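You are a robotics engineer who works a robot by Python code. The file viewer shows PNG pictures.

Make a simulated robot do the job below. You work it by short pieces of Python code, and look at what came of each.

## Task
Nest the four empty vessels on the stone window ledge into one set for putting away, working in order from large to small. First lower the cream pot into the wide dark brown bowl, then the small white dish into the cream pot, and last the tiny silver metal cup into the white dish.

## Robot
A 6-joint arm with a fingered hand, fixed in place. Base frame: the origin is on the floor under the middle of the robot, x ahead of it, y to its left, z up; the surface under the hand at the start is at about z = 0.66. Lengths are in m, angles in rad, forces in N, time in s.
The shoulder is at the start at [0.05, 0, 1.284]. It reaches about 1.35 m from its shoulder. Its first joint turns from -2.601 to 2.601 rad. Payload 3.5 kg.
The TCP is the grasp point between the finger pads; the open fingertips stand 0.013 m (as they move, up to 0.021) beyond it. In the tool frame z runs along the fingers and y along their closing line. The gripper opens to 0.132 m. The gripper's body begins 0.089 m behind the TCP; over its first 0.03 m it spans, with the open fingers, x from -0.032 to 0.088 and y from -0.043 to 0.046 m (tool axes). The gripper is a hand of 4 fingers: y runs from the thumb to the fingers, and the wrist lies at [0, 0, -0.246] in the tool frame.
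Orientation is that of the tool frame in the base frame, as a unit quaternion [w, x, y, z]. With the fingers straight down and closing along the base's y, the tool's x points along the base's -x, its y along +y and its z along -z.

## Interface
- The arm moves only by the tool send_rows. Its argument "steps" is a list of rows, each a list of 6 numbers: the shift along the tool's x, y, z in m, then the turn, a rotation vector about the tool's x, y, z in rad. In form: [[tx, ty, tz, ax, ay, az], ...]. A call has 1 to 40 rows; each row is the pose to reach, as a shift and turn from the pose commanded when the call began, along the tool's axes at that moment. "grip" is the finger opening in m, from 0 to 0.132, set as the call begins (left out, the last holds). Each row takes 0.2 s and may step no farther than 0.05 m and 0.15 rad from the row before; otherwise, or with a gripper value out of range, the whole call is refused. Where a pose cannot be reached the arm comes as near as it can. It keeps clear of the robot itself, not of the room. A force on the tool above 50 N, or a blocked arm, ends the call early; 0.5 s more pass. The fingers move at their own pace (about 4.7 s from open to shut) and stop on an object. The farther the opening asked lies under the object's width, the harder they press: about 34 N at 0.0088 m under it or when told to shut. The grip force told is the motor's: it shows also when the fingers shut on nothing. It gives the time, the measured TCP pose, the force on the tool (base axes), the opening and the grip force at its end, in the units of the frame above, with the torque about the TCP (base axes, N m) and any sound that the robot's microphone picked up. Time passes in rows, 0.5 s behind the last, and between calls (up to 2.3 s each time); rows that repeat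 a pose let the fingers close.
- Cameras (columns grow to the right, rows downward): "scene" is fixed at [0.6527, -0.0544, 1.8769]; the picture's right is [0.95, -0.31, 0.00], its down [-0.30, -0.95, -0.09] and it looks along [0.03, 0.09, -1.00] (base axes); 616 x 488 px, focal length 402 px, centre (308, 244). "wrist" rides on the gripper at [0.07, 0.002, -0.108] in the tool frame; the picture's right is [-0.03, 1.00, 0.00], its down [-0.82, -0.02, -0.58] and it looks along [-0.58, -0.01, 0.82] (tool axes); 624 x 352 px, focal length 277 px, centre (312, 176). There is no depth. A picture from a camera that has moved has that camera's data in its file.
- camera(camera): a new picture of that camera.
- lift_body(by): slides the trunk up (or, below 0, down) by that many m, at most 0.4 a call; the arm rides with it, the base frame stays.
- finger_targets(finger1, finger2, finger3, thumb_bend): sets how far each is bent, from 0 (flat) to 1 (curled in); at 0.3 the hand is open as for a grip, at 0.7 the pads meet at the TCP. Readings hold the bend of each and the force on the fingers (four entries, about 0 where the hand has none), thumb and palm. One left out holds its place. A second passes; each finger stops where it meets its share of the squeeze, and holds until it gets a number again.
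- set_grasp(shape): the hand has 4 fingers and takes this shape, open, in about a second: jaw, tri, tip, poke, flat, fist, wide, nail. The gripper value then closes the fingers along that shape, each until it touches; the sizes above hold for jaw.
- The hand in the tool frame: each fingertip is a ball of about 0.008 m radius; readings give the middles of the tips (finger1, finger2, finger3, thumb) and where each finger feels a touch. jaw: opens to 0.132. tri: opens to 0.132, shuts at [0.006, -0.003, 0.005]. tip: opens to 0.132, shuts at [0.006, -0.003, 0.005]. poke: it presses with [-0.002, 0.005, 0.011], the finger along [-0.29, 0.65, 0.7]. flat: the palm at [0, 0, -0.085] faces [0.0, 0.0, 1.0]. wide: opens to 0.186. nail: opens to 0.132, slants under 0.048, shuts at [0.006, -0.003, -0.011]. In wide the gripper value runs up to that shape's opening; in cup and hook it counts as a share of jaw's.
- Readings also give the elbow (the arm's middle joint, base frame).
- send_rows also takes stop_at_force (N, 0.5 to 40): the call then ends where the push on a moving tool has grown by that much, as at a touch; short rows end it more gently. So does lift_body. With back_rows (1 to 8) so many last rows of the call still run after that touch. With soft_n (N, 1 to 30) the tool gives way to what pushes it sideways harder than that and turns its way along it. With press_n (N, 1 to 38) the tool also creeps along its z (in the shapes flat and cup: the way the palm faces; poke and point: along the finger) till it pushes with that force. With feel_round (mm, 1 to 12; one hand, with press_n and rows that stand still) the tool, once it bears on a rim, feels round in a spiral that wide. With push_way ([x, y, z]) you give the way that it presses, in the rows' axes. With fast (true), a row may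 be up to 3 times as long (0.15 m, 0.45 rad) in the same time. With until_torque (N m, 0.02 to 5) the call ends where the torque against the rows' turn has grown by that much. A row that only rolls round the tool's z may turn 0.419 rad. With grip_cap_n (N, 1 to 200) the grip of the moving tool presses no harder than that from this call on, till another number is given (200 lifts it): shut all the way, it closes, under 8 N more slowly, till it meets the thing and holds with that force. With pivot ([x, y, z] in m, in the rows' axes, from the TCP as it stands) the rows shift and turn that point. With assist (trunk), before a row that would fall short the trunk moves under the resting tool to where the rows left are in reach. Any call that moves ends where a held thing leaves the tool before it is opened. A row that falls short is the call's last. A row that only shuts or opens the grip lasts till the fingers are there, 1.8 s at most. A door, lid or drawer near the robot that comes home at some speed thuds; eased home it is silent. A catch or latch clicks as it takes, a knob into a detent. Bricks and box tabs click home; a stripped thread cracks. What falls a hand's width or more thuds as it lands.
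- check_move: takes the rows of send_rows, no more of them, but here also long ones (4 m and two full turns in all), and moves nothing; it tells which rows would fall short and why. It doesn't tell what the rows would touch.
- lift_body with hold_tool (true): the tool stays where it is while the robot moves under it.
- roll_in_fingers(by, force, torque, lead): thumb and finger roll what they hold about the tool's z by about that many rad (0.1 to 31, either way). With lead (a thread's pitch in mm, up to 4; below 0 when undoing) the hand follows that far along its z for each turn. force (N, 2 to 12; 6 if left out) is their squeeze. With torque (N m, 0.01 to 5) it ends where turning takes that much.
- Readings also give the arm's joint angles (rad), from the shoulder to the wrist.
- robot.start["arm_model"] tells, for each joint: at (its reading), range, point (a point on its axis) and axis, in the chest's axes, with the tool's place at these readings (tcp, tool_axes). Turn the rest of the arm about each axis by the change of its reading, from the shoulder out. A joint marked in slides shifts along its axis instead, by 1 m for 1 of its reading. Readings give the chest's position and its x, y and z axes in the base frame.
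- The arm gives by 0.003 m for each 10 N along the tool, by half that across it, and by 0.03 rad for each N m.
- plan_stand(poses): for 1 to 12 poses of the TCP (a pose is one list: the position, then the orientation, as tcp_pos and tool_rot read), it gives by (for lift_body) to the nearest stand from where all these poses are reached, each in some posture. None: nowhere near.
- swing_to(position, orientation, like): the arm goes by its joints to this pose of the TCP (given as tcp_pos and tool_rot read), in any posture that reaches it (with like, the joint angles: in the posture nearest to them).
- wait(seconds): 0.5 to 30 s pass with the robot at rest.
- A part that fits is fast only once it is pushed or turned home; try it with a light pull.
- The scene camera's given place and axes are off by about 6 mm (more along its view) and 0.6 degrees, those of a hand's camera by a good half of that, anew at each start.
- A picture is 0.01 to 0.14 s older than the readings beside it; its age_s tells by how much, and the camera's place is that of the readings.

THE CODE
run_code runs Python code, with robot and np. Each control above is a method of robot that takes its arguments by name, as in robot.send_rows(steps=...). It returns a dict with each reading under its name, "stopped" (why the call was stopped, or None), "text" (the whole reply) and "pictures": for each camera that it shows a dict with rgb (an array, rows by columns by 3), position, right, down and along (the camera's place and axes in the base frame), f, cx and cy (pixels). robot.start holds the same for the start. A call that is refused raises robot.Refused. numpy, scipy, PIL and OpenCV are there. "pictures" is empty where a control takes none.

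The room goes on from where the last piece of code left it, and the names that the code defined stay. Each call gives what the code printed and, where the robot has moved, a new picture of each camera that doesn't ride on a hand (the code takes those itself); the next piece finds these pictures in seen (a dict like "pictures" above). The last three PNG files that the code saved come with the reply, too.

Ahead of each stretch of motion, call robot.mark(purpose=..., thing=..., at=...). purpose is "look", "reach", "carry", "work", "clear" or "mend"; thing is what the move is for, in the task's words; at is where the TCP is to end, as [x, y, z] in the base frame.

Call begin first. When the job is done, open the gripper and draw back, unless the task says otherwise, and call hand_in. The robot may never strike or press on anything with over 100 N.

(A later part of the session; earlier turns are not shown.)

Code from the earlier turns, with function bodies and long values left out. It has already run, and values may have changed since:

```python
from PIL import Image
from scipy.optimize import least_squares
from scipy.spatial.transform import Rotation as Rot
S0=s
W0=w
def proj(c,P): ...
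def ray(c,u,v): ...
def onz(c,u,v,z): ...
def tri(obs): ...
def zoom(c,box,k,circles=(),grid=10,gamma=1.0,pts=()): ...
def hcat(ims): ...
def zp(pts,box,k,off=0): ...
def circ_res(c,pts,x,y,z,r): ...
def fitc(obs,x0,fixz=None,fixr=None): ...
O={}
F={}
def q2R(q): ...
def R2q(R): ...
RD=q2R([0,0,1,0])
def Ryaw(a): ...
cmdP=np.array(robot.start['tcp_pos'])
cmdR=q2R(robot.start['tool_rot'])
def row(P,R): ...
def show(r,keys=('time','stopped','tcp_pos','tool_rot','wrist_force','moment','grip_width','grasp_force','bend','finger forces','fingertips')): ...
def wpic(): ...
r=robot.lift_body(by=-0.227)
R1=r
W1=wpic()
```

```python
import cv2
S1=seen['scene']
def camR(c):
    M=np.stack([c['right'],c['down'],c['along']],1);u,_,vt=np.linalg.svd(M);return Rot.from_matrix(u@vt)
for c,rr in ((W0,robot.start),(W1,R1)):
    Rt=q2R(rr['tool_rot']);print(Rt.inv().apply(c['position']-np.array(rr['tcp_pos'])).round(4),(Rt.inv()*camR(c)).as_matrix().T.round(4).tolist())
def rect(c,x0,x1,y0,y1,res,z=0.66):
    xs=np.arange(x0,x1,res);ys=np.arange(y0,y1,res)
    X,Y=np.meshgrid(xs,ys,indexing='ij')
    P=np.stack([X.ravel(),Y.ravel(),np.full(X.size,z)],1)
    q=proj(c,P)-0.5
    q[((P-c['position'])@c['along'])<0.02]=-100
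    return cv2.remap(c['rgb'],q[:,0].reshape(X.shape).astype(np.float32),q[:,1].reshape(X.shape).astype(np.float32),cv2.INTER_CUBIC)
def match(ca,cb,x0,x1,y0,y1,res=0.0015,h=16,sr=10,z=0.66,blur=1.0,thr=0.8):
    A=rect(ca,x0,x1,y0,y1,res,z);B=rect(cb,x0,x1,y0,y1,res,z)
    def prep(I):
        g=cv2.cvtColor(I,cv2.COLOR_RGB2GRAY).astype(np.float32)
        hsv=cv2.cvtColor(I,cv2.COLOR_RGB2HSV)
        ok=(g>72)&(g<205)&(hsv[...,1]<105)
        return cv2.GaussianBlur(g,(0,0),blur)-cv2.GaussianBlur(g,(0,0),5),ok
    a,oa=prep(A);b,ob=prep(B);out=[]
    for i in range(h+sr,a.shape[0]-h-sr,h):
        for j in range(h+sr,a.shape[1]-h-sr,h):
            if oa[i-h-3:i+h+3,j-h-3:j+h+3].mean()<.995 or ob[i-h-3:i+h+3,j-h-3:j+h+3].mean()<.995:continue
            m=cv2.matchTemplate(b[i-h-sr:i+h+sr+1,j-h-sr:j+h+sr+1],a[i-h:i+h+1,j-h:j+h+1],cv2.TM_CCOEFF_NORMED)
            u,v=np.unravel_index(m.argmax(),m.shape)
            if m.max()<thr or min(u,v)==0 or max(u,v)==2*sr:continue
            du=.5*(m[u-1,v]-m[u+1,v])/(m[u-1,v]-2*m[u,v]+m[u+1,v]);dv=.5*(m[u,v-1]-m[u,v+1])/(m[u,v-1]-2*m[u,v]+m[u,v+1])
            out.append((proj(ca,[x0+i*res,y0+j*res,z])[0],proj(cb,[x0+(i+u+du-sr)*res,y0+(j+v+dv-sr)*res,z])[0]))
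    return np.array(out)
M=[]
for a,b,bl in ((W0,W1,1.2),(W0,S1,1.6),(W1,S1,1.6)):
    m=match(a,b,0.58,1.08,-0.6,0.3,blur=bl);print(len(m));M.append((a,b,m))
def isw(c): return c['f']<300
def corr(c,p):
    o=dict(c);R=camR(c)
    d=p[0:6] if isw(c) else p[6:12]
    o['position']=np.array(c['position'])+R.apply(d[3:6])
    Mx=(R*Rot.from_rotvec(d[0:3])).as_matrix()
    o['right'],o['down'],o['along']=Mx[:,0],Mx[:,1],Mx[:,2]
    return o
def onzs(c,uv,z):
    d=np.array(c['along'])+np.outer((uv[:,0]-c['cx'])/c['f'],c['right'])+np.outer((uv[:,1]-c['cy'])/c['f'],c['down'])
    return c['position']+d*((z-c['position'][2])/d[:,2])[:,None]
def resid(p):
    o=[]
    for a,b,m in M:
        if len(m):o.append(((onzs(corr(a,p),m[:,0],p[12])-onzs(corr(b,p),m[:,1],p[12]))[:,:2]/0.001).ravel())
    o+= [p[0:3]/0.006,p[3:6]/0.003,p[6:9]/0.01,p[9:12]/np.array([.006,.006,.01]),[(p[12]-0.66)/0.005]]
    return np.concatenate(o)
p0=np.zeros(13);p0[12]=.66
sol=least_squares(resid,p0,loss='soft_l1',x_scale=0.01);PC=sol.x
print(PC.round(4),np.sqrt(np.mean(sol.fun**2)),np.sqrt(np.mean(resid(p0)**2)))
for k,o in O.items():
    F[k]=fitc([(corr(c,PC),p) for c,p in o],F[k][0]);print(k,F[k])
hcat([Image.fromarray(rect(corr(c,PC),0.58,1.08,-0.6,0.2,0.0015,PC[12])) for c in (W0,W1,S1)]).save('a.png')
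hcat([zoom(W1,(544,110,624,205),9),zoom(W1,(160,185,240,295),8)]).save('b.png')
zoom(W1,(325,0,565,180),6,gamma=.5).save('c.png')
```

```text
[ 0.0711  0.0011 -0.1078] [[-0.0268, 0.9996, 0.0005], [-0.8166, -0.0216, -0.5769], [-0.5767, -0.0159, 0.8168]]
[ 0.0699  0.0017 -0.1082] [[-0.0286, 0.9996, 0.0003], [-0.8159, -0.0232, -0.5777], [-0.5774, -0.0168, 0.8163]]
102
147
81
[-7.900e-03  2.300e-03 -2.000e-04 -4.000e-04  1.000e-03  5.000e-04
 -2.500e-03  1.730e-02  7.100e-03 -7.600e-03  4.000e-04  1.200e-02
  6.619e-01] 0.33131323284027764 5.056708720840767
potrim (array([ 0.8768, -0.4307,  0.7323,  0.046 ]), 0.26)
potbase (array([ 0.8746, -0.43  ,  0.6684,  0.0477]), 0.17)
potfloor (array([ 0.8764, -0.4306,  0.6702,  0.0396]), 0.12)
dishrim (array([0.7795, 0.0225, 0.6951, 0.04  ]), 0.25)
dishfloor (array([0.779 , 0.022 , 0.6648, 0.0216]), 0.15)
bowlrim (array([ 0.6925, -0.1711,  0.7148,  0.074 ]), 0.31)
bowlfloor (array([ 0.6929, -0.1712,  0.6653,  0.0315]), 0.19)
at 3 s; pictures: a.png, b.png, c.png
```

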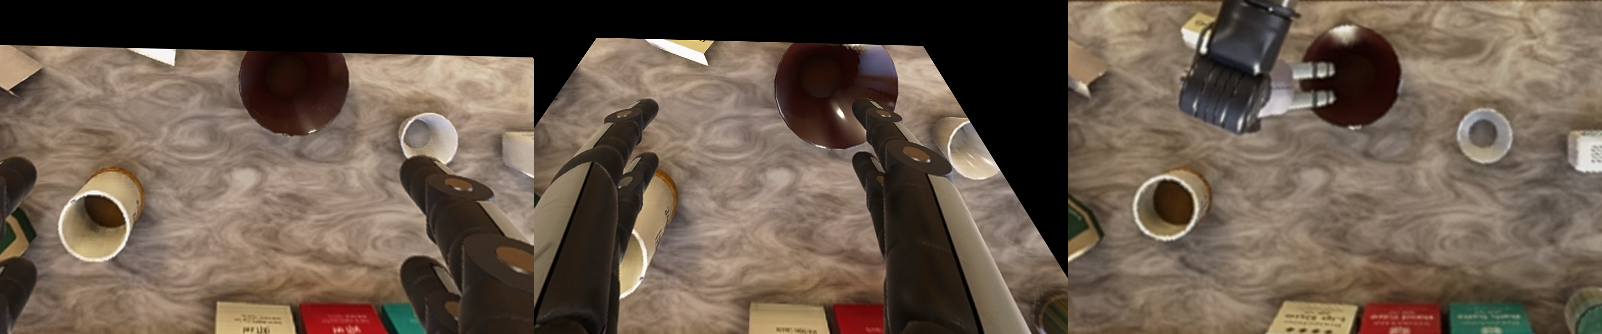

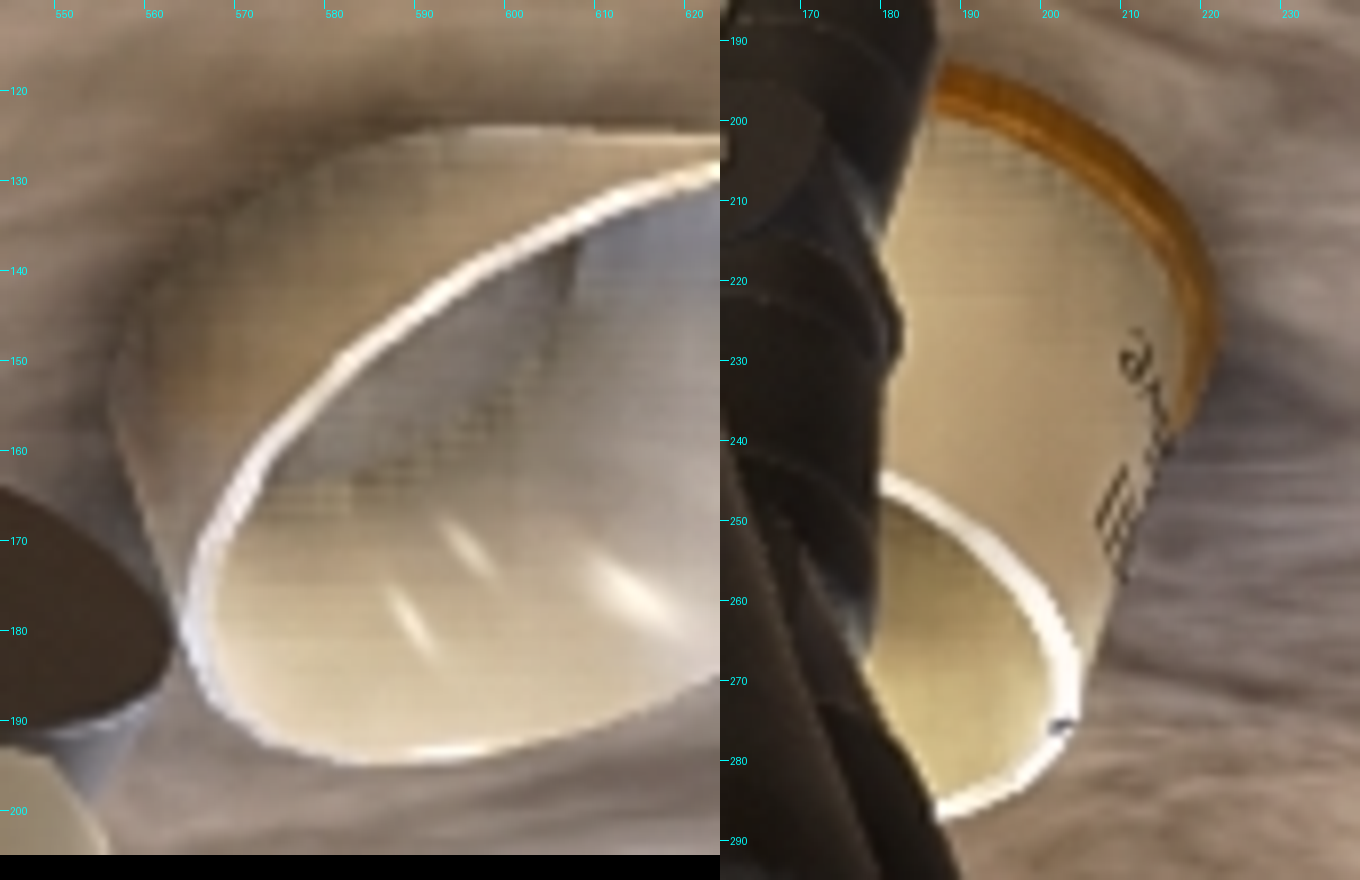

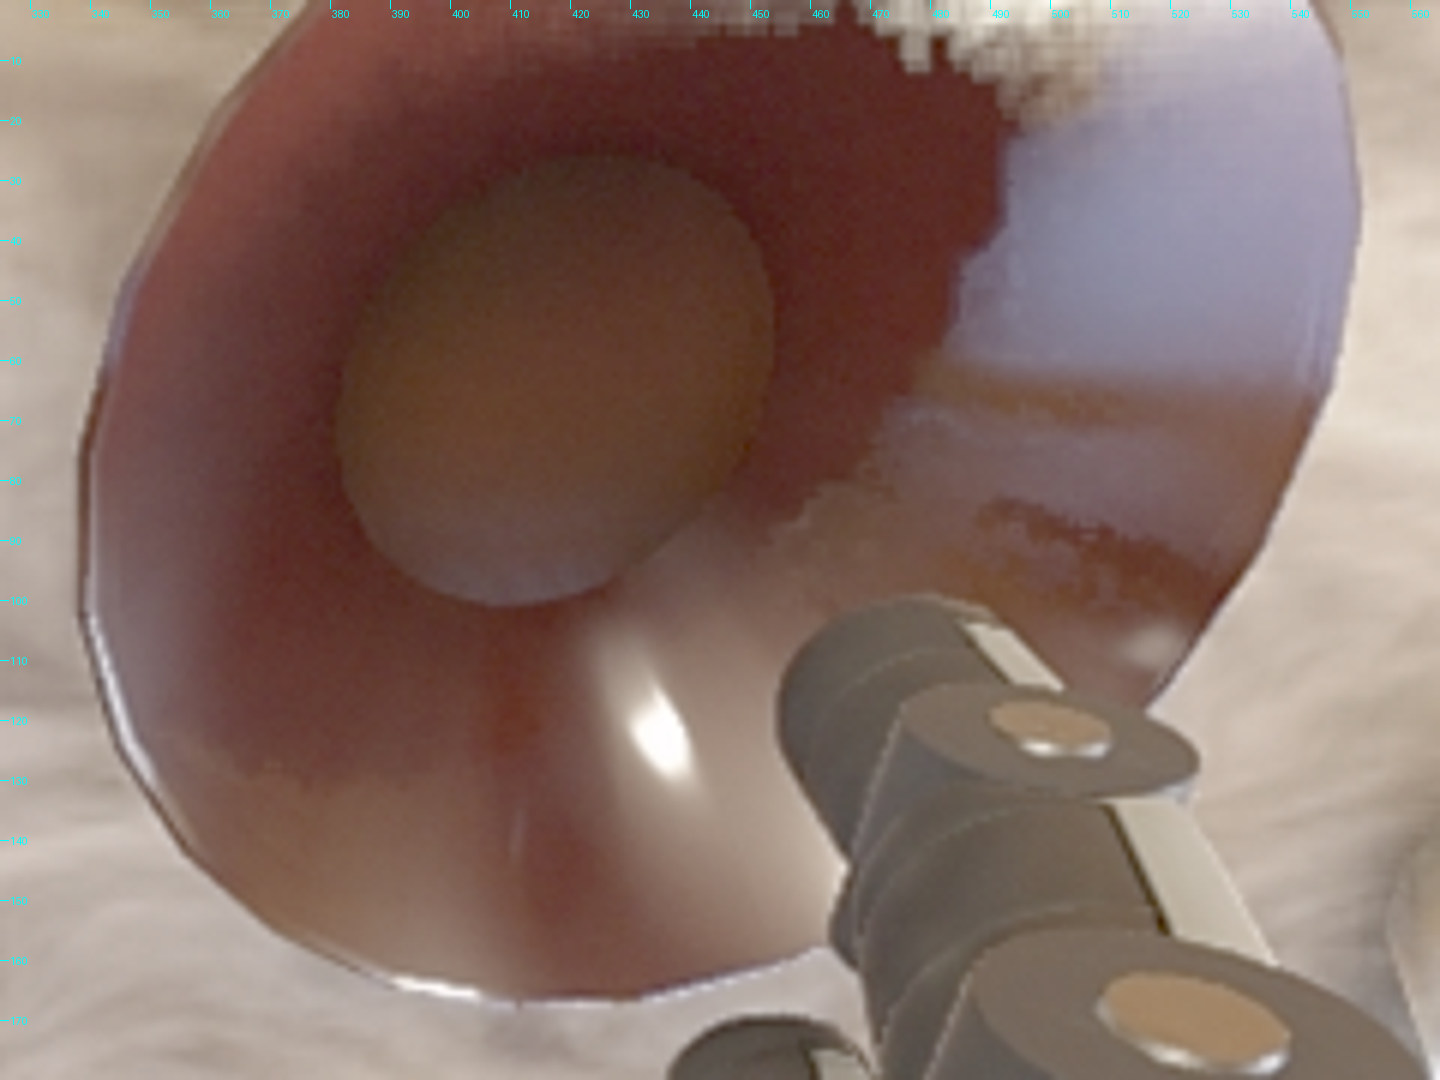

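```python
O['bowlrim'].append((W1,zp([(305,3),(215,115),(120,290),(80,450),(80,610),(115,750),(185,860),(290,942),(400,993),(520,1009),(640,1003),(790,963),(1165,690),(1260,550),(1335,385),(1362,210),(1345,60)],(325,0),6)))
O['bowlfloor'].append((W1,zp([(335,430),(365,305),(450,205),(600,152),(720,200),(775,330),(740,470),(620,580),(510,606),(390,555)],(325,0),6)))
O['dishrim'].append((W1,zp([(715,160),(600,197),(470,258),(350,345),(260,440),(200,540),(180,625),(200,700),(270,750),(380,767),(500,755),(620,718),(715,677)],(544,110),9)))
O['potrim'].append((W1,zp([(885,470),(960,505),(1030,565),(1075,645),(1082,710),(1050,770),(1000,803),(940,822)],(160,185),8,720)))
hcat([zoom(W0,(115,100,175,160),8,gamma=.6),zoom(W1,(140,168,200,228),8,gamma=.6),zoom(W0,(445,90,505,150),8,gamma=.6),zoom(W0,(425,160,485,220),8,gamma=.6)]).save('a.png')
```

```text
at 3 s; pictures: a.png
```

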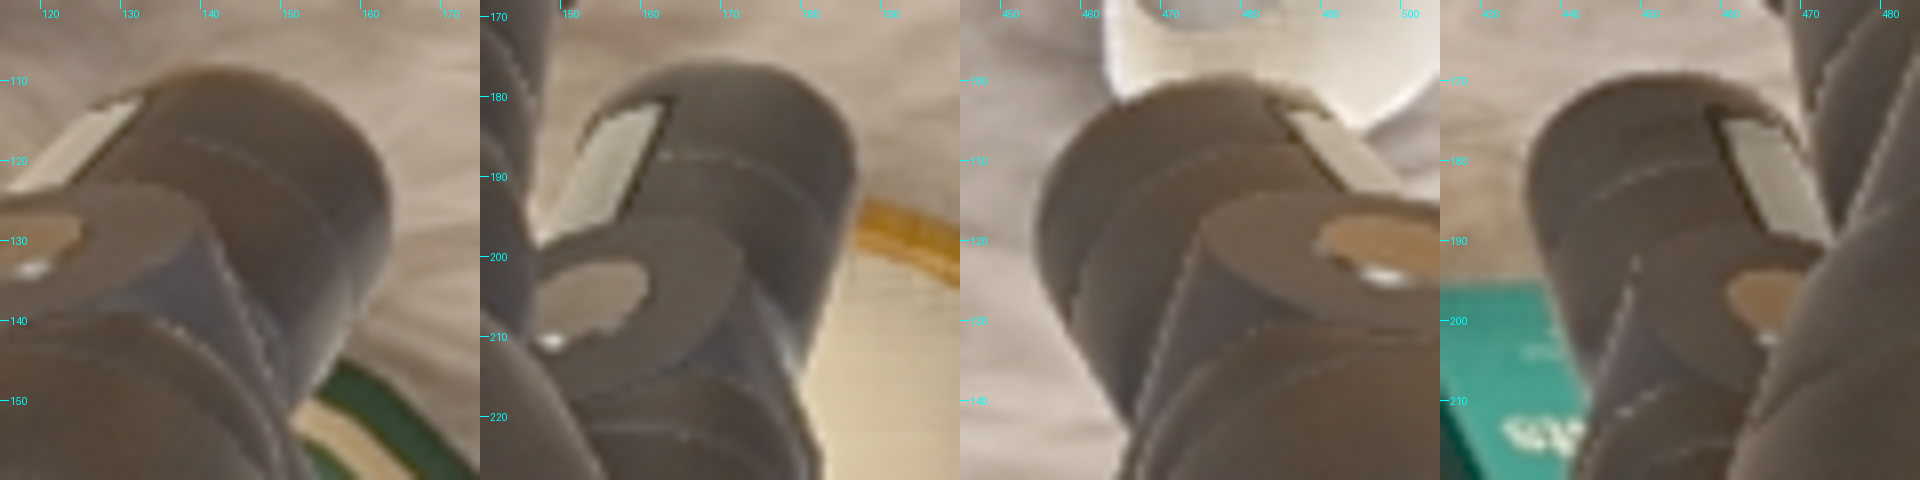

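```python
TIPS=[(np.array([.018,-.074,.005]),zp([(165,72),(215,62),(280,75),(340,112),(380,165),(393,215)],(115,100),8)),
(np.array([-.018,-.074,.005]),zp([(620,95),(675,68),(730,60),(790,72),(835,110),(857,165)],(140,168),8,480)),
(np.array([.018,.074,.005]),zp([(1035,235),(1050,170),(1095,115),(1160,82),(1225,72),(1290,82)],(445,90),8,960)),
(np.array([-.018,.074,.005]),zp([(1524,190),(1545,130),(1600,85),(1670,70),(1730,82),(1780,112)],(425,160),8,1440))]
Rct=Rot.from_matrix(np.array([[-0.0277,0.9996,0.0004],[-0.8163,-0.0224,-0.5773],[-0.577,-0.0163,0.8165]]).T).as_matrix()
CT=dict(position=np.array([0.0702,0.0017,-0.108]),right=Rct[:,0],down=Rct[:,1],along=Rct[:,2],f=277.3,cx=312.,cy=176.)
def tipres(p,r=0.008):
    c=corr(CT,p);o=[]
    for C,pts in TIPS:
        for u,v in pts:
            d=ray(c,u,v);e=C-c['position'];o.append(np.linalg.norm(e-d*(e@d))-r)
    return np.array(o)
print(tipres(PC).round(4))
def resid2(p): return np.concatenate([resid(p[:13]),tipres(p,p[13])/0.0002,[(p[13]-.008)/.0005]])
sol=least_squares(resid2,np.r_[PC[:13],.008],loss='soft_l1',x_scale=0.01);PC=sol.x
print(PC.round(4),np.sqrt(np.mean(sol.fun**2)));print(tipres(PC,PC[13]).round(4))
for k,o in O.items():
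    F[k]=fitc([(corr(c,PC),p) for c,p in o],F[k][0]);print(k,F[k])
```

```text
[-0.0009 -0.0009 -0.001  -0.0009 -0.0007 -0.0004 -0.0005 -0.0012 -0.0014
 -0.0011 -0.0009 -0.0003  0.0026  0.0023  0.0016  0.0005 -0.0005 -0.0014
  0.0028  0.0019  0.0005 -0.0009 -0.0019 -0.0023]
[-7.700e-03  1.500e-03  1.000e-03  1.400e-03 -1.000e-04 -1.400e-03
 -2.500e-03  1.690e-02  8.500e-03 -9.100e-03 -7.000e-04  1.120e-02
  6.628e-01  8.300e-03] 0.4442553515358596
[ 0.0001  0.0004  0.0004  0.0003  0.0001 -0.0001 -0.0005 -0.0007 -0.0005
 -0.0001 -0.      0.     -0.0001  0.0002  0.0004  0.0003  0.0002  0.0002
  0.0001 -0.0001 -0.0004 -0.0005 -0.0004 -0.0002]
potrim (array([ 0.8752, -0.4298,  0.7317,  0.0461]), 0.27)
potbase (array([ 0.8723, -0.4285,  0.6694,  0.0477]), 0.17)
potfloor (array([ 0.8741, -0.4291,  0.6712,  0.0396]), 0.12)
dishrim (array([0.7781, 0.0236, 0.6969, 0.04  ]), 0.3)
dishfloor (array([0.7773, 0.0236, 0.6657, 0.0216]), 0.15)
bowlrim (array([ 0.6909, -0.1697,  0.7174,  0.0737]), 0.36)
bowlfloor (array([ 0.6911, -0.1696,  0.6665,  0.0315]), 0.35)
at 3 s; pictures: none, as the robot has not moved
```

```python
cmdP=np.array([0.6964,-0.2627,0.8105]);cmdR=RD;cmdYaw=0.0
def level_rows(xy,yaw=None,vmax=0.04,via=None,nmin=2):
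    yaw=cmdYaw if yaw is None else yaw
    a=cmdP[:2];b=np.array(xy);L=np.linalg.norm(b-a)
    n=max(nmin,int(np.ceil(L*1.57/vmax)),int(np.ceil(abs(yaw-cmdYaw)*1.57/0.13)))
    rows=[]
    for i in range(1,n+1):
        t=.5-.5*np.cos(np.pi*i/n)
        p=a+(b-a)*t if via is None else (1-t)**2*a+2*t*(1-t)*np.array(via)+t*t*b
        rw=row([*p,cmdP[2]],Ryaw(cmdYaw+(yaw-cmdYaw)*t));rw[2]=rw[3]=rw[4]=0.0
        rows.append(rw)
    return rows
def level(xy,yaw=None,vmax=0.04,via=None,nmin=2,**kw):
    global cmdP,cmdR,cmdYaw
    r=robot.send_rows(steps=level_rows(xy,yaw,vmax,via,nmin),**kw)
    cmdYaw=cmdYaw if yaw is None else yaw
    cmdP=np.array([*xy,cmdP[2]]);cmdR=Ryaw(cmdYaw);show(r);return r
def lift(z,**kw):
    global cmdP
    r=robot.lift_body(by=float(z-cmdP[2]),**kw)
    cmdP=np.array([cmdP[0],cmdP[1],z if not r['stopped'] else r['tcp_pos'][2]]);show(r);return r
print(robot.check_move(steps=level_rows([0.8745,-0.4295]))['text'])
r=level([0.8745,-0.4295],grip=0.114);R2=r
W2=wpic()
zoom(corr(W2,PC),(0,0,624,352),2,grid=50,circles=[F['potrim'][0]]).save('w.png')
```

```text
every row is in reach
fingertips at the last pose, as now bent (base frame): [[0.856, -0.355, 0.805], [0.892, -0.355, 0.805], [0.892, -0.503, 0.805], [0.856, -0.503, 0.805]]
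time: 4.8
tcp_pos: [0.8285, -0.3876, 0.8108]
tool_rot: [-0.001, -0.001, 1.0, 0.0]
wrist_force: [-0.9, -0.2, -0.1]
moment: [-0.03, -0.02, -0.03]
grip_width: 0.1105
grasp_force: 0.0
shape: jaw
bend: [0.36, 0.36, 0.36, 0.37]
finger forces: [0.0, 0.0, 0.0, 0.1, 0.0, 0.0]
fingertips: [[0.0178, 0.0635, 0.0063], [-0.0181, 0.065, 0.006], [-0.0178, -0.0647, 0.0051], [0.0183, -0.0647, 0.0044]]
joint angles: [0.463, 0.0, 0.195, 0.195, 0.0, -1.573, -2.033]
elbow: [0.7399, -0.3441, 1.0593]
out of reach, approached as far as the arm can: row 7 (row 7: the arm can't take that pose from this posture; short by 0.012 m and 0.0 rad)
joints allow a turn about the tool's z of: [4.887, -0.873]
trunk travel left (down, up): [-0.722, 0.248]
chest position: [0.0006, 0.0003, 1.0575]
chest axes: [[1.0, 0.0, 0.0002], [0.0, 1.0, -0.0001], [-0.0002, 0.0001, 1.0]]
at 5 s; pictures: scene, w.png
```

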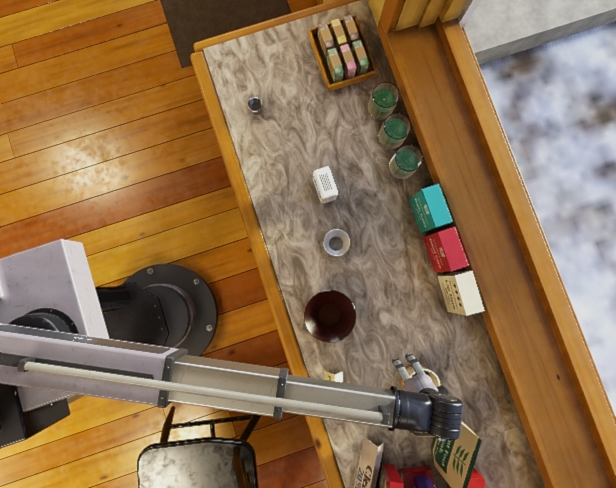

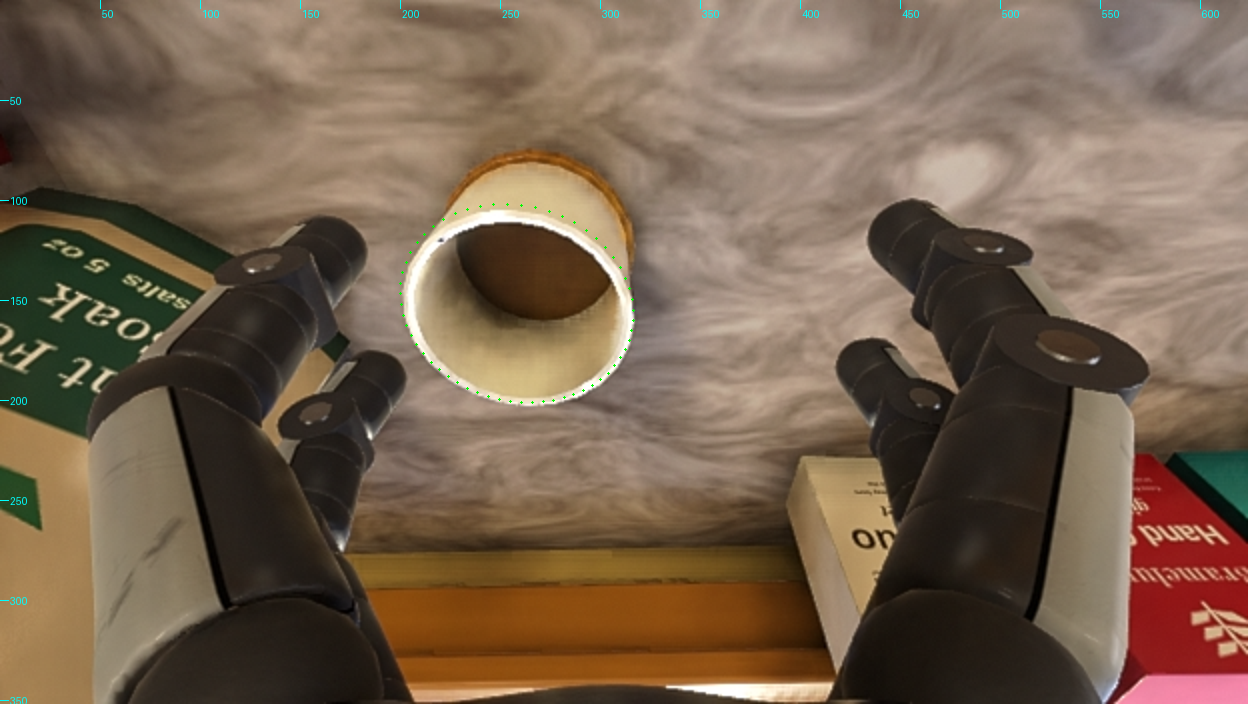

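```python
S2=seen['scene']
c=robot.check_move(steps=[[0,0,0,0,0,0]]);print(c)
for a,b,bl in ((W0,W2,1.2),(W1,W2,1.0),(W2,S1,1.6)):
    m=match(a,b,0.58,1.08,-0.7,0.1,blur=bl);print(len(m));M.append((a,b,m))
sol=least_squares(resid2,PC,loss='soft_l1',x_scale=0.01);PC=sol.x
print(PC.round(4),np.sqrt(np.mean(sol.fun**2)))
print('pouch base',tri([(corr(W0,PC),177.5,163),(corr(W2,PC),175,171),(corr(S1,PC),449,413)]))
print('pouch top',tri([(corr(W0,PC),2,195),(corr(S1,PC),466,487)]))
for z in (.78,.8,.82,.84):print(onz(corr(S1,PC),481,438,z))
zoom(W2,(190,65,330,215),9).save('a.png')
zoom(S1,(390,355,510,488),8).save('b.png')
```

```text
{'stopped': None, 'text': 'every row is in reach\nfingertips at the last pose, as now bent (base frame): [[0.812, -0.323, 0.807], [0.848, -0.323, 0.807], [0.848, -0.452, 0.808], [0.812, -0.452, 0.808]]', 'every row is in reach': '', 'fingertips at the last pose, as now bent (base frame)': [[0.812, -0.323, 0.807], [0.848, -0.323, 0.807], [0.848, -0.452, 0.808], [0.812, -0.452, 0.808]], 'pictures': {}}
49
40
47
[-1.170e-02  5.400e-03 -5.000e-03  9.000e-04 -1.000e-03 -1.000e-03
  0.000e+00  2.590e-02 -3.000e-04 -2.110e-02  2.100e-03  1.020e-02
  6.613e-01  8.600e-03] 0.6138881862487334
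pouch base (array([ 0.93836037, -0.54804757,  0.65713113]), [array([-0.18, -0.15]), array([-1.58, -0.02]), array([-0.01, -0.74])])
pouch top (array([ 0.85064184, -0.63915649,  0.87855464]), [array([14.57,  6.63]), array([-3.47,  5.75])])
[ 0.96556053 -0.5855438   0.78      ]
[ 0.95942572 -0.5756672   0.8       ]
[ 0.95329091 -0.5657906   0.82      ]
[ 0.94715611 -0.555914    0.84      ]
at 5 s; pictures: scene, a.png, b.png
```

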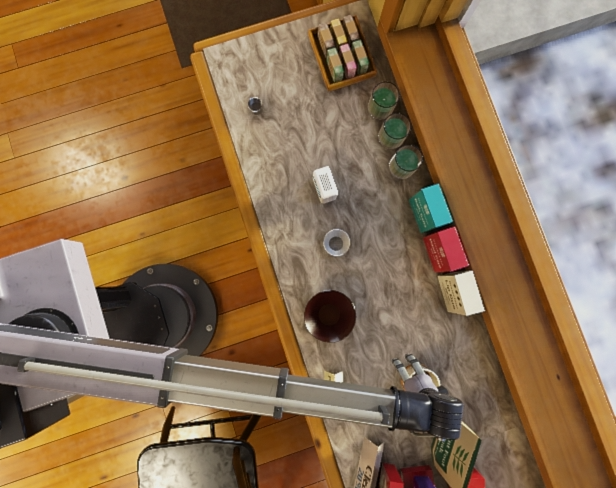

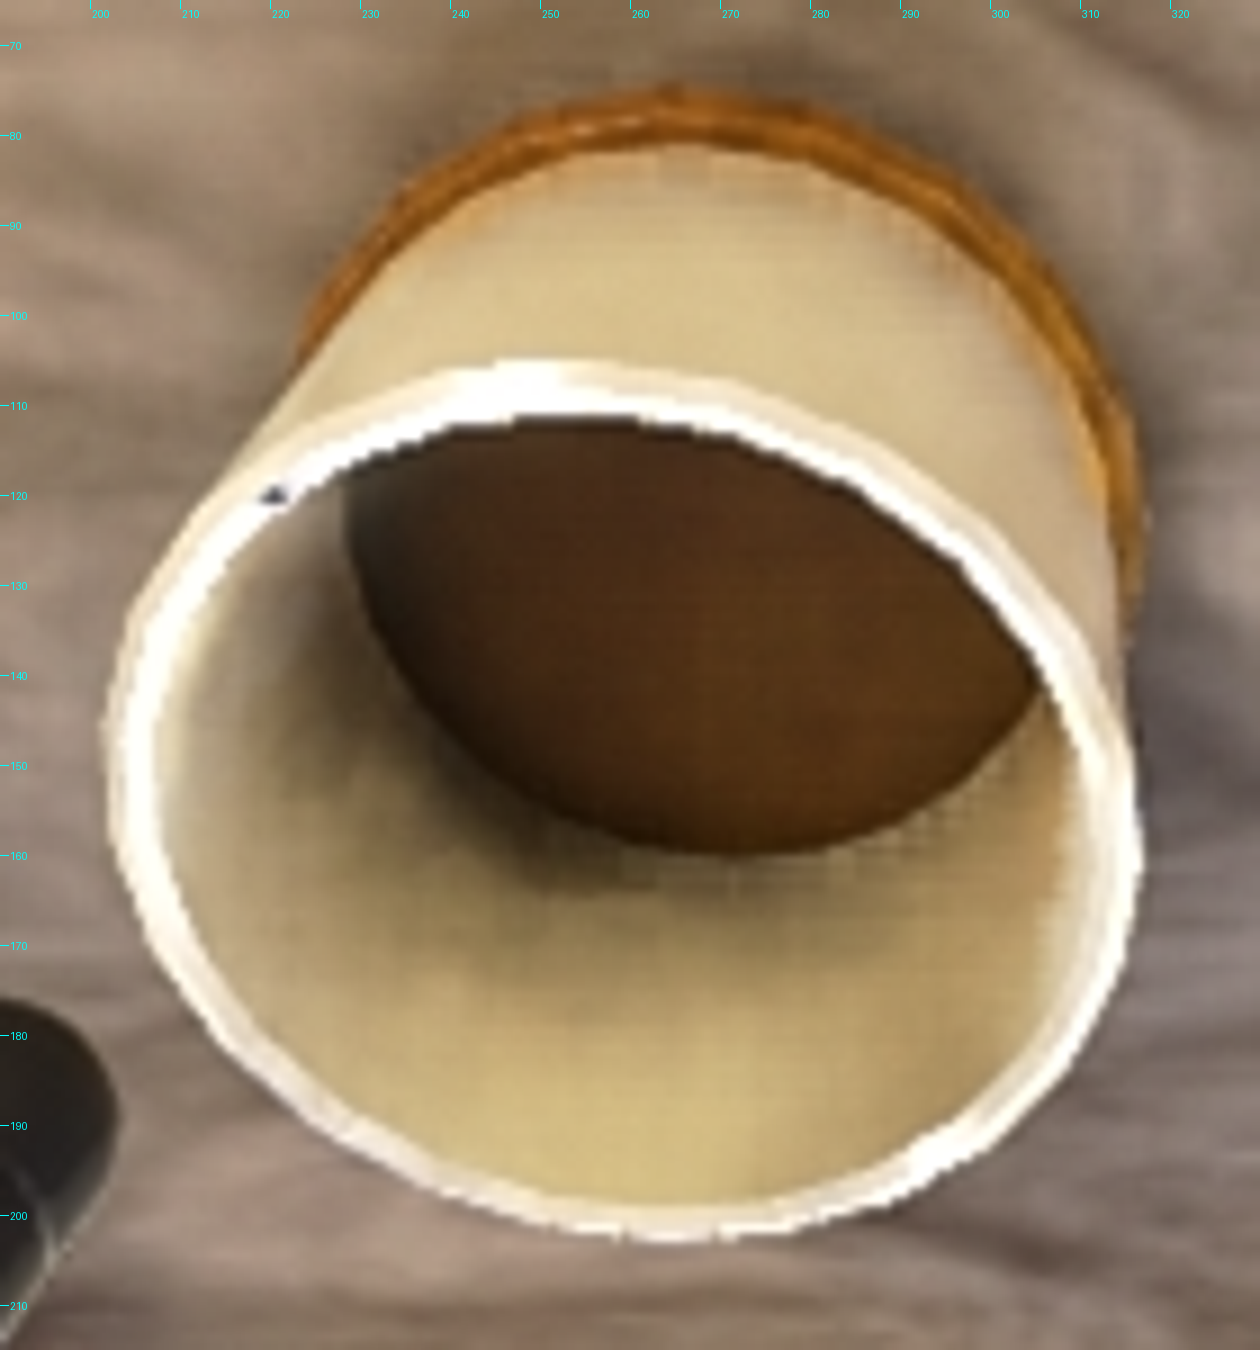

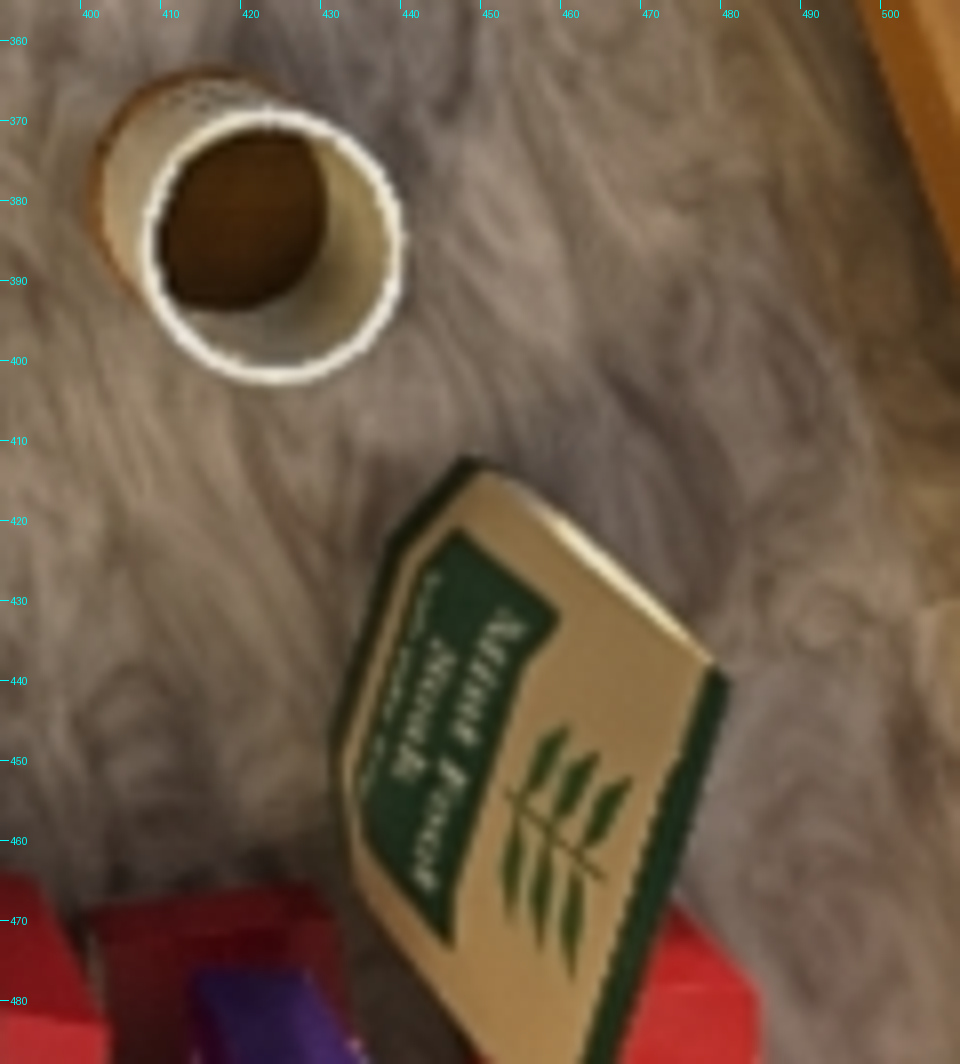

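```python
O['potrim'].append((W2,zp([(103,750),(130,610),(210,490),(330,408),(530,357),(720,380),(880,445),(1020,560),(1110,700),(1143,850),(1105,1020),(1000,1148),(850,1218),(670,1245),(480,1210),(310,1130),(190,1005),(120,870)],(190,65),9)))
O['potin']=[(W2,zp([(360,462),(450,427),(560,415),(720,432),(850,485),(960,565),(1040,670),(1088,800),(1085,930),(1020,1075),(900,1160),(680,1205),(520,1185),(350,1110),(230,995),(165,860),(158,730),(200,605)],(190,65),9))]
O['potbase'].append((W2,zp([(298,350),(335,280),(410,185),(520,115),(670,87),(820,112),(960,185),(1060,290),(1125,400),(1147,510)],(190,65),9)))
O['potfloor'].append((W2,zp([(343,500),(372,620),(450,740),(570,820),(730,857),(880,828),(980,765),(1030,700)],(190,65),9)))
WP=[W0,W1,W2]
for i,c in enumerate(WP):c['id']=i;print(c['position'],c['along'])
def corr(c,p):
    o=dict(c);R=camR(c)
    d=np.array(p[0:6] if isw(c) else p[6:12])
    if 'id' in c and len(p)>=14+6*c['id']+6: d=d+p[14+6*c['id']:20+6*c['id']]
    o['position']=np.array(c['position'])+R.apply(d[3:6])
    Mx=(R*Rot.from_rotvec(d[0:3])).as_matrix()
    o['right'],o['down'],o['along']=Mx[:,0],Mx[:,1],Mx[:,2]
    return o
def resid3(p):
    o=[]
    for a,b,m in M:
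        if len(m):o.append(((onzs(corr(a,p),m[:,0],p[12])-onzs(corr(b,p),m[:,1],p[12]))[:,:2]/0.0006).ravel())
    o+= [p[0:3]/0.006,p[3:6]/0.003,p[6:9]/0.01,p[9:12]/np.array([.006,.006,.01]),[(p[12]-0.66)/0.004],tipres(p,p[13])/0.0005,[(p[13]-.008)/.0005]]
    o.append((p[14:].reshape(-1,6)/np.array([.001]*3+[.0006]*3)).ravel())
    return np.concatenate(o)
def BA():
    global PC
    p=np.zeros(14+6*len(WP));p[:len(PC)]=PC
    sol=least_squares(resid3,p,loss='soft_l1',f_scale=2,x_scale=0.01);PC=sol.x
    print(PC[:14].round(4),'\n',PC[14:].reshape(-1,6).round(4),np.sqrt(np.mean(sol.fun**2)))
BA()
for k,o in O.items():
    if k=='potin':F[k]=fitc([(corr(c,PC),p) for c,p in o],F['potrim'][0],fixz=F['potrim'][0][2]+0.001)
    else:F[k]=fitc([(corr(c,PC),p) for c,p in o],F[k][0])
    print(k,F[k])
def cmd_center():
    key='fingertips at the last pose, as now bent (base frame)'
    return np.mean(robot.check_move(steps=[[0,0,0,0,0,0]])[key],0)
print(cmd_center())
```

```text
[ 0.6258 -0.2612  1.1448] [ 0.5767 -0.0147 -0.8169]
[ 0.6258 -0.2618  0.919 ] [ 0.5775 -0.0156 -0.8163]
[ 0.7593 -0.3867  0.92  ] [ 0.5771 -0.0127 -0.8166]
[-5.700e-03  4.700e-03  9.000e-04  8.000e-04  2.000e-04 -1.500e-03
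  1.700e-03  1.180e-02  7.500e-03 -3.800e-03  2.100e-03  4.400e-03
  6.613e-01  8.300e-03] 
 [[-0.0016 -0.0003  0.0002 -0.0001  0.0005  0.    ]
 [-0.      0.0008 -0.001   0.0001  0.0003  0.0001]
 [ 0.0011 -0.0003  0.0005 -0.     -0.0009 -0.0001]] 0.4665004808214686
potrim (array([ 0.8767, -0.4295,  0.7306,  0.0463]), 0.3)
potbase (array([ 0.8761, -0.4295,  0.6627,  0.0477]), 0.36)
potfloor (array([ 0.8763, -0.4296,  0.6688,  0.0395]), 0.17)
dishrim (array([0.7785, 0.0256, 0.6964, 0.0401]), 0.27)
dishfloor (array([0.7781, 0.026 , 0.6642, 0.0218]), 0.14)
bowlrim (array([ 0.6911, -0.1689,  0.7168,  0.0741]), 0.33)
bowlfloor (array([ 0.6914, -0.1684,  0.6648,  0.0318]), 0.35)
potin (array([ 0.8761, -0.4292,  0.7316,  0.0415]), 0.31)
[ 0.83   -0.3875  0.8075]
at 5 s; pictures: scene
```

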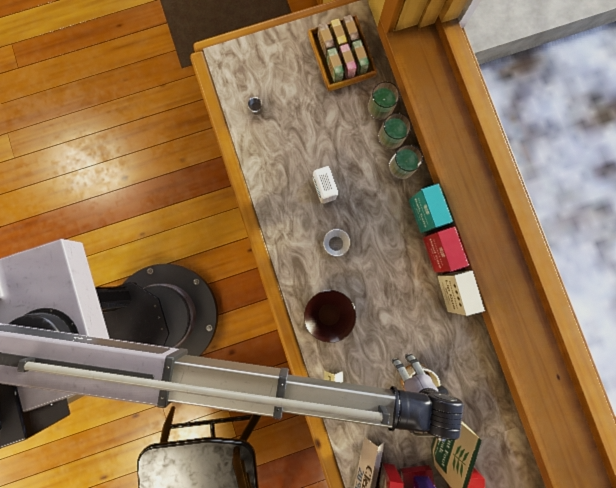

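```python
KEY='fingertips at the last pose, as now bent (base frame)'
def ft(rw): return np.array(robot.check_move(steps=[rw])[KEY])
def cmd_pose():
    c0=ft([0,0,0,0,0,0]).mean(0)
    ex=(ft([3,0,0,0,0,0]).mean(0)-c0)/3;ey=(ft([0,3,0,0,0,0]).mean(0)-c0)/3
    c1=ft([0,0,0,np.pi-1e-4,0,0]).mean(0)
    return (c0+c1)/2,ex,ey
print(cmd_pose())
```

```text
Traceback (most recent call last):
  File "code14", line 9, in <module>
    print(cmd_pose())
          ~~~~~~~~^^
  File "code14", line 6, in cmd_pose
    ex=(ft([3,0,0,0,0,0]).mean(0)-c0)/3;ey=(ft([0,3,0,0,0,0]).mean(0)-c0)/3
        ~~^^^^^^^^^^^^^^^
  File "code14", line 3, in ft
    def ft(rw): return np.array(robot.check_move(steps=[rw])[KEY])
                                ~~~~~~~~~~~~~~~~^^^^^^^^^^^^
Refused: 3 is not a number from -1.5 to 1.5
at 5 s; pictures: scene
```

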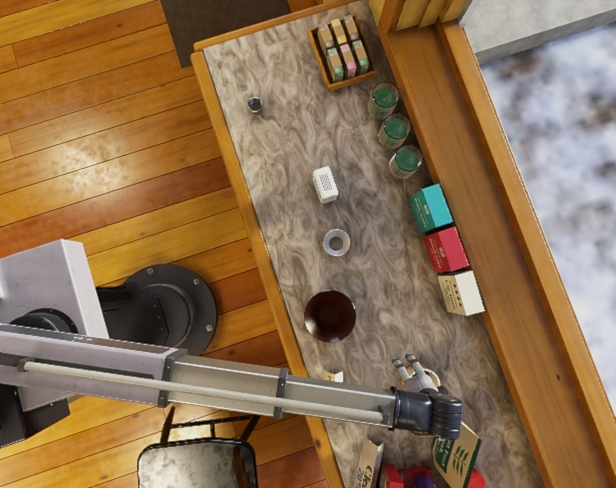

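```python
def cmd_pose():
    c0=ft([0,0,0,0,0,0]).mean(0)
    ex=(ft([1.5,0,0,0,0,0]).mean(0)-ft([-1.5,0,0,0,0,0]).mean(0))/3;ey=(ft([0,1.5,0,0,0,0]).mean(0)-ft([0,-1.5,0,0,0,0]).mean(0))/3
    try:c1=ft([0,0,0,3.14,0,0]).mean(0)
    except robot.Refused as e: print(e);c1=c0
    return (c0+c1)/2,ex,ey
print(cmd_pose())
```

```text
(array([ 0.83 , -0.387,  0.813]), array([-1.00016667,  0.        ,  0.        ]), array([-3.33333333e-04,  1.00000000e+00,  0.00000000e+00]))
at 5 s; pictures: scene
```

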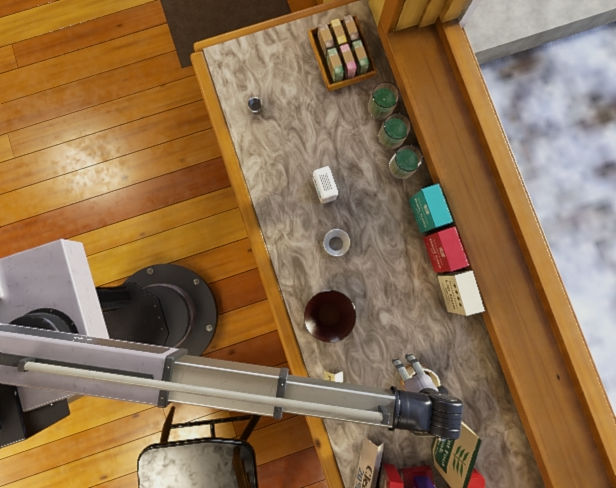

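```python
cmdP=np.array([0.830,-0.3872,0.8108])
for dz in np.arange(-0.006,0.0091,0.001):
    rw=row([0.8765,-0.4295,cmdP[2]],RD);rw[2]=float(dz)
    rw2=row([0.66,0.3,cmdP[2]],RD);rw2[2]=float(dz)
    f=lambda t:t.split('\n')[0].replace("row 1: the arm can't take that pose from this posture;","")[:70]
    print(round(dz,4),f(robot.check_move(steps=[rw])['text']),'|',f(robot.check_move(steps=[rw2])['text']))
```

```text
-0.006 would fall short: row 1 ( short by 0.053 m and 0.0 rad; no clear postu | would fall short: row 1 ( short by 0.637 m and 0.0 rad; no clear postu
-0.005 would fall short: row 1 ( short by 0.042 m and 0.0 rad; no clear postu | would fall short: row 1 ( short by 0.626 m and 0.0 rad; no clear postu
-0.004 would fall short: row 1 ( short by 0.042 m and 0.0 rad; no clear postu | would fall short: row 1 ( short by 0.625 m and 0.0 rad; no clear postu
-0.003 would fall short: row 1 ( short by 0.042 m and 0.0 rad; no clear postu | would fall short: row 1 ( short by 0.543 m and 0.0 rad; no clear postu
-0.002 would fall short: row 1 ( short by 0.031 m and 0.0 rad; no clear postu | would fall short: row 1 ( short by 0.379 m and 0.0 rad; no clear postu
-0.001 would fall short: row 1 ( short by 0.021 m and 0.0 rad; no clear postu | would fall short: row 1 ( short by 0.355 m and 0.0 rad; no clear postu
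0.0 every row is in reach | would fall short: row 1 ( short by 0.153 m and 0.0 rad; no clear postu
0.001 every row is in reach | would fall short: row 1 ( short by 0.096 m and 0.0 rad; no clear postu
0.002 every row is in reach | would fall short: row 1 ( short by 0.059 m and 0.0 rad; another postur
0.003 every row is in reach | every row is in reach
0.004 every row is in reach | every row is in reach
0.005 would fall short: row 1 ( short by 0.011 m and 0.0 rad; no clear postu | every row is in reach
0.006 would fall short: row 1 ( short by 0.031 m and 0.0 rad; no clear postu | every row is in reach
0.007 would fall short: row 1 ( short by 0.032 m and 0.0 rad; no clear postu | would fall short: row 1 ( short by 0.295 m and 0.0 rad; no clear postu
0.008 would fall short: row 1 ( short by 0.042 m and 0.0 rad; no clear postu | would fall short: row 1 ( short by 0.319 m and 0.0 rad; no clear postu
0.009 would fall short: row 1 ( short by 0.043 m and 0.0 rad; no clear postu | would fall short: row 1 ( short by 0.412 m and 0.0 rad; no clear postu
at 5 s; pictures: scene
```

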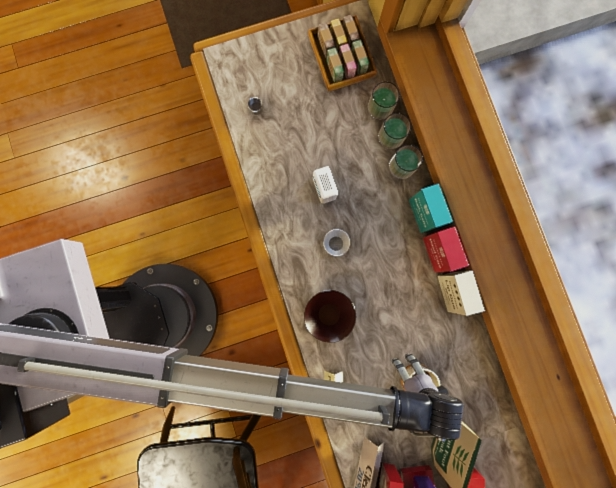

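```python
def best_dz(rw):
    ok=[]
    for dz in np.arange(-0.007,0.0071,0.0005):
        q=list(rw);q[2]=float(dz)
        if robot.check_move(steps=[q])['text'].startswith('every'):ok.append(dz)
    return (float(np.median(ok)),round(min(ok),4),round(max(ok),4)) if ok else (0.0,None,None)
def sync():
    global cmdP
    p,ex,ey=cmd_pose();cmdP=np.array([p[0],p[1],cmdP[2]]);return p,ex,ey
def level(xy,yaw=None,vmax=0.03,via=None,nmin=2,**kw):
    global cmdP,cmdR,cmdYaw
    rows=level_rows(xy,yaw,vmax,via,nmin)
    dz,lo,hi=best_dz(rows[-1]);print('dz',dz,lo,hi)
    n=len(rows)
    d0=best_dz(rows[max(0,n//3)])[0] if n>8 else dz
    for i,rw in enumerate(rows): rw[2]=float(np.interp(i,[n//3,n-1],[d0,dz]))
    t=robot.check_move(steps=rows)['text']
    if not t.startswith('every'): print('NOT SENT',t);raise RuntimeError(t)
    r=robot.send_rows(steps=rows,**kw)
    cmdYaw=cmdYaw if yaw is None else yaw
    cmdP=np.array([*xy,cmdP[2]]);cmdR=Ryaw(cmdYaw);show(r)
    if r['stopped'] or 'out of reach' in r['text']: print(sync());raise RuntimeError('move ended early')
    return r
r=level([0.8765,-0.4295],vmax=0.025);R3=r
W3=wpic()
zoom(corr(W3,PC),(160,0,460,200),5,grid=20,circles=[F['potrim'][0]]).save('w.png')
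print(cmd_pose())
```

```text
dz 0.0017499999999999929 -0.0005 0.004
time: 6.2
tcp_pos: [0.876, -0.4308, 0.8103]
tool_rot: [0.0, -0.001, 1.0, 0.0]
wrist_force: [0.2, 0.2, 0.1]
moment: [0.0, -0.02, 0.03]
grip_width: 0.1108
grasp_force: 0.1
shape: jaw
bend: [0.36, 0.36, 0.36, 0.37]
finger forces: [0.0, 0.1, 0.0, 0.0, 0.0, 0.0]
fingertips: [[0.0184, 0.0641, 0.0048], [-0.0175, 0.0644, 0.0047], [-0.0178, -0.0647, 0.0051], [0.0183, -0.0647, 0.0044]]
joint angles: [0.48, 0.0, 0.225, 0.225, 0.0, -1.571, -2.051]
elbow: [0.7883, -0.384, 1.0594]
joints allow a turn about the tool's z of: [5.061, -0.873]
trunk travel left (down, up): [-0.722, 0.248]
chest position: [0.0009, 0.0002, 1.0575]
chest axes: [[1.0, 0.0, 0.0], [0.0, 1.0, 0.0], [0.0, 0.0, 1.0]]
(array([ 0.876, -0.429,  0.811]), array([-1.,  0.,  0.]), array([0., 1., 0.]))
at 6 s; pictures: scene, w.png
```

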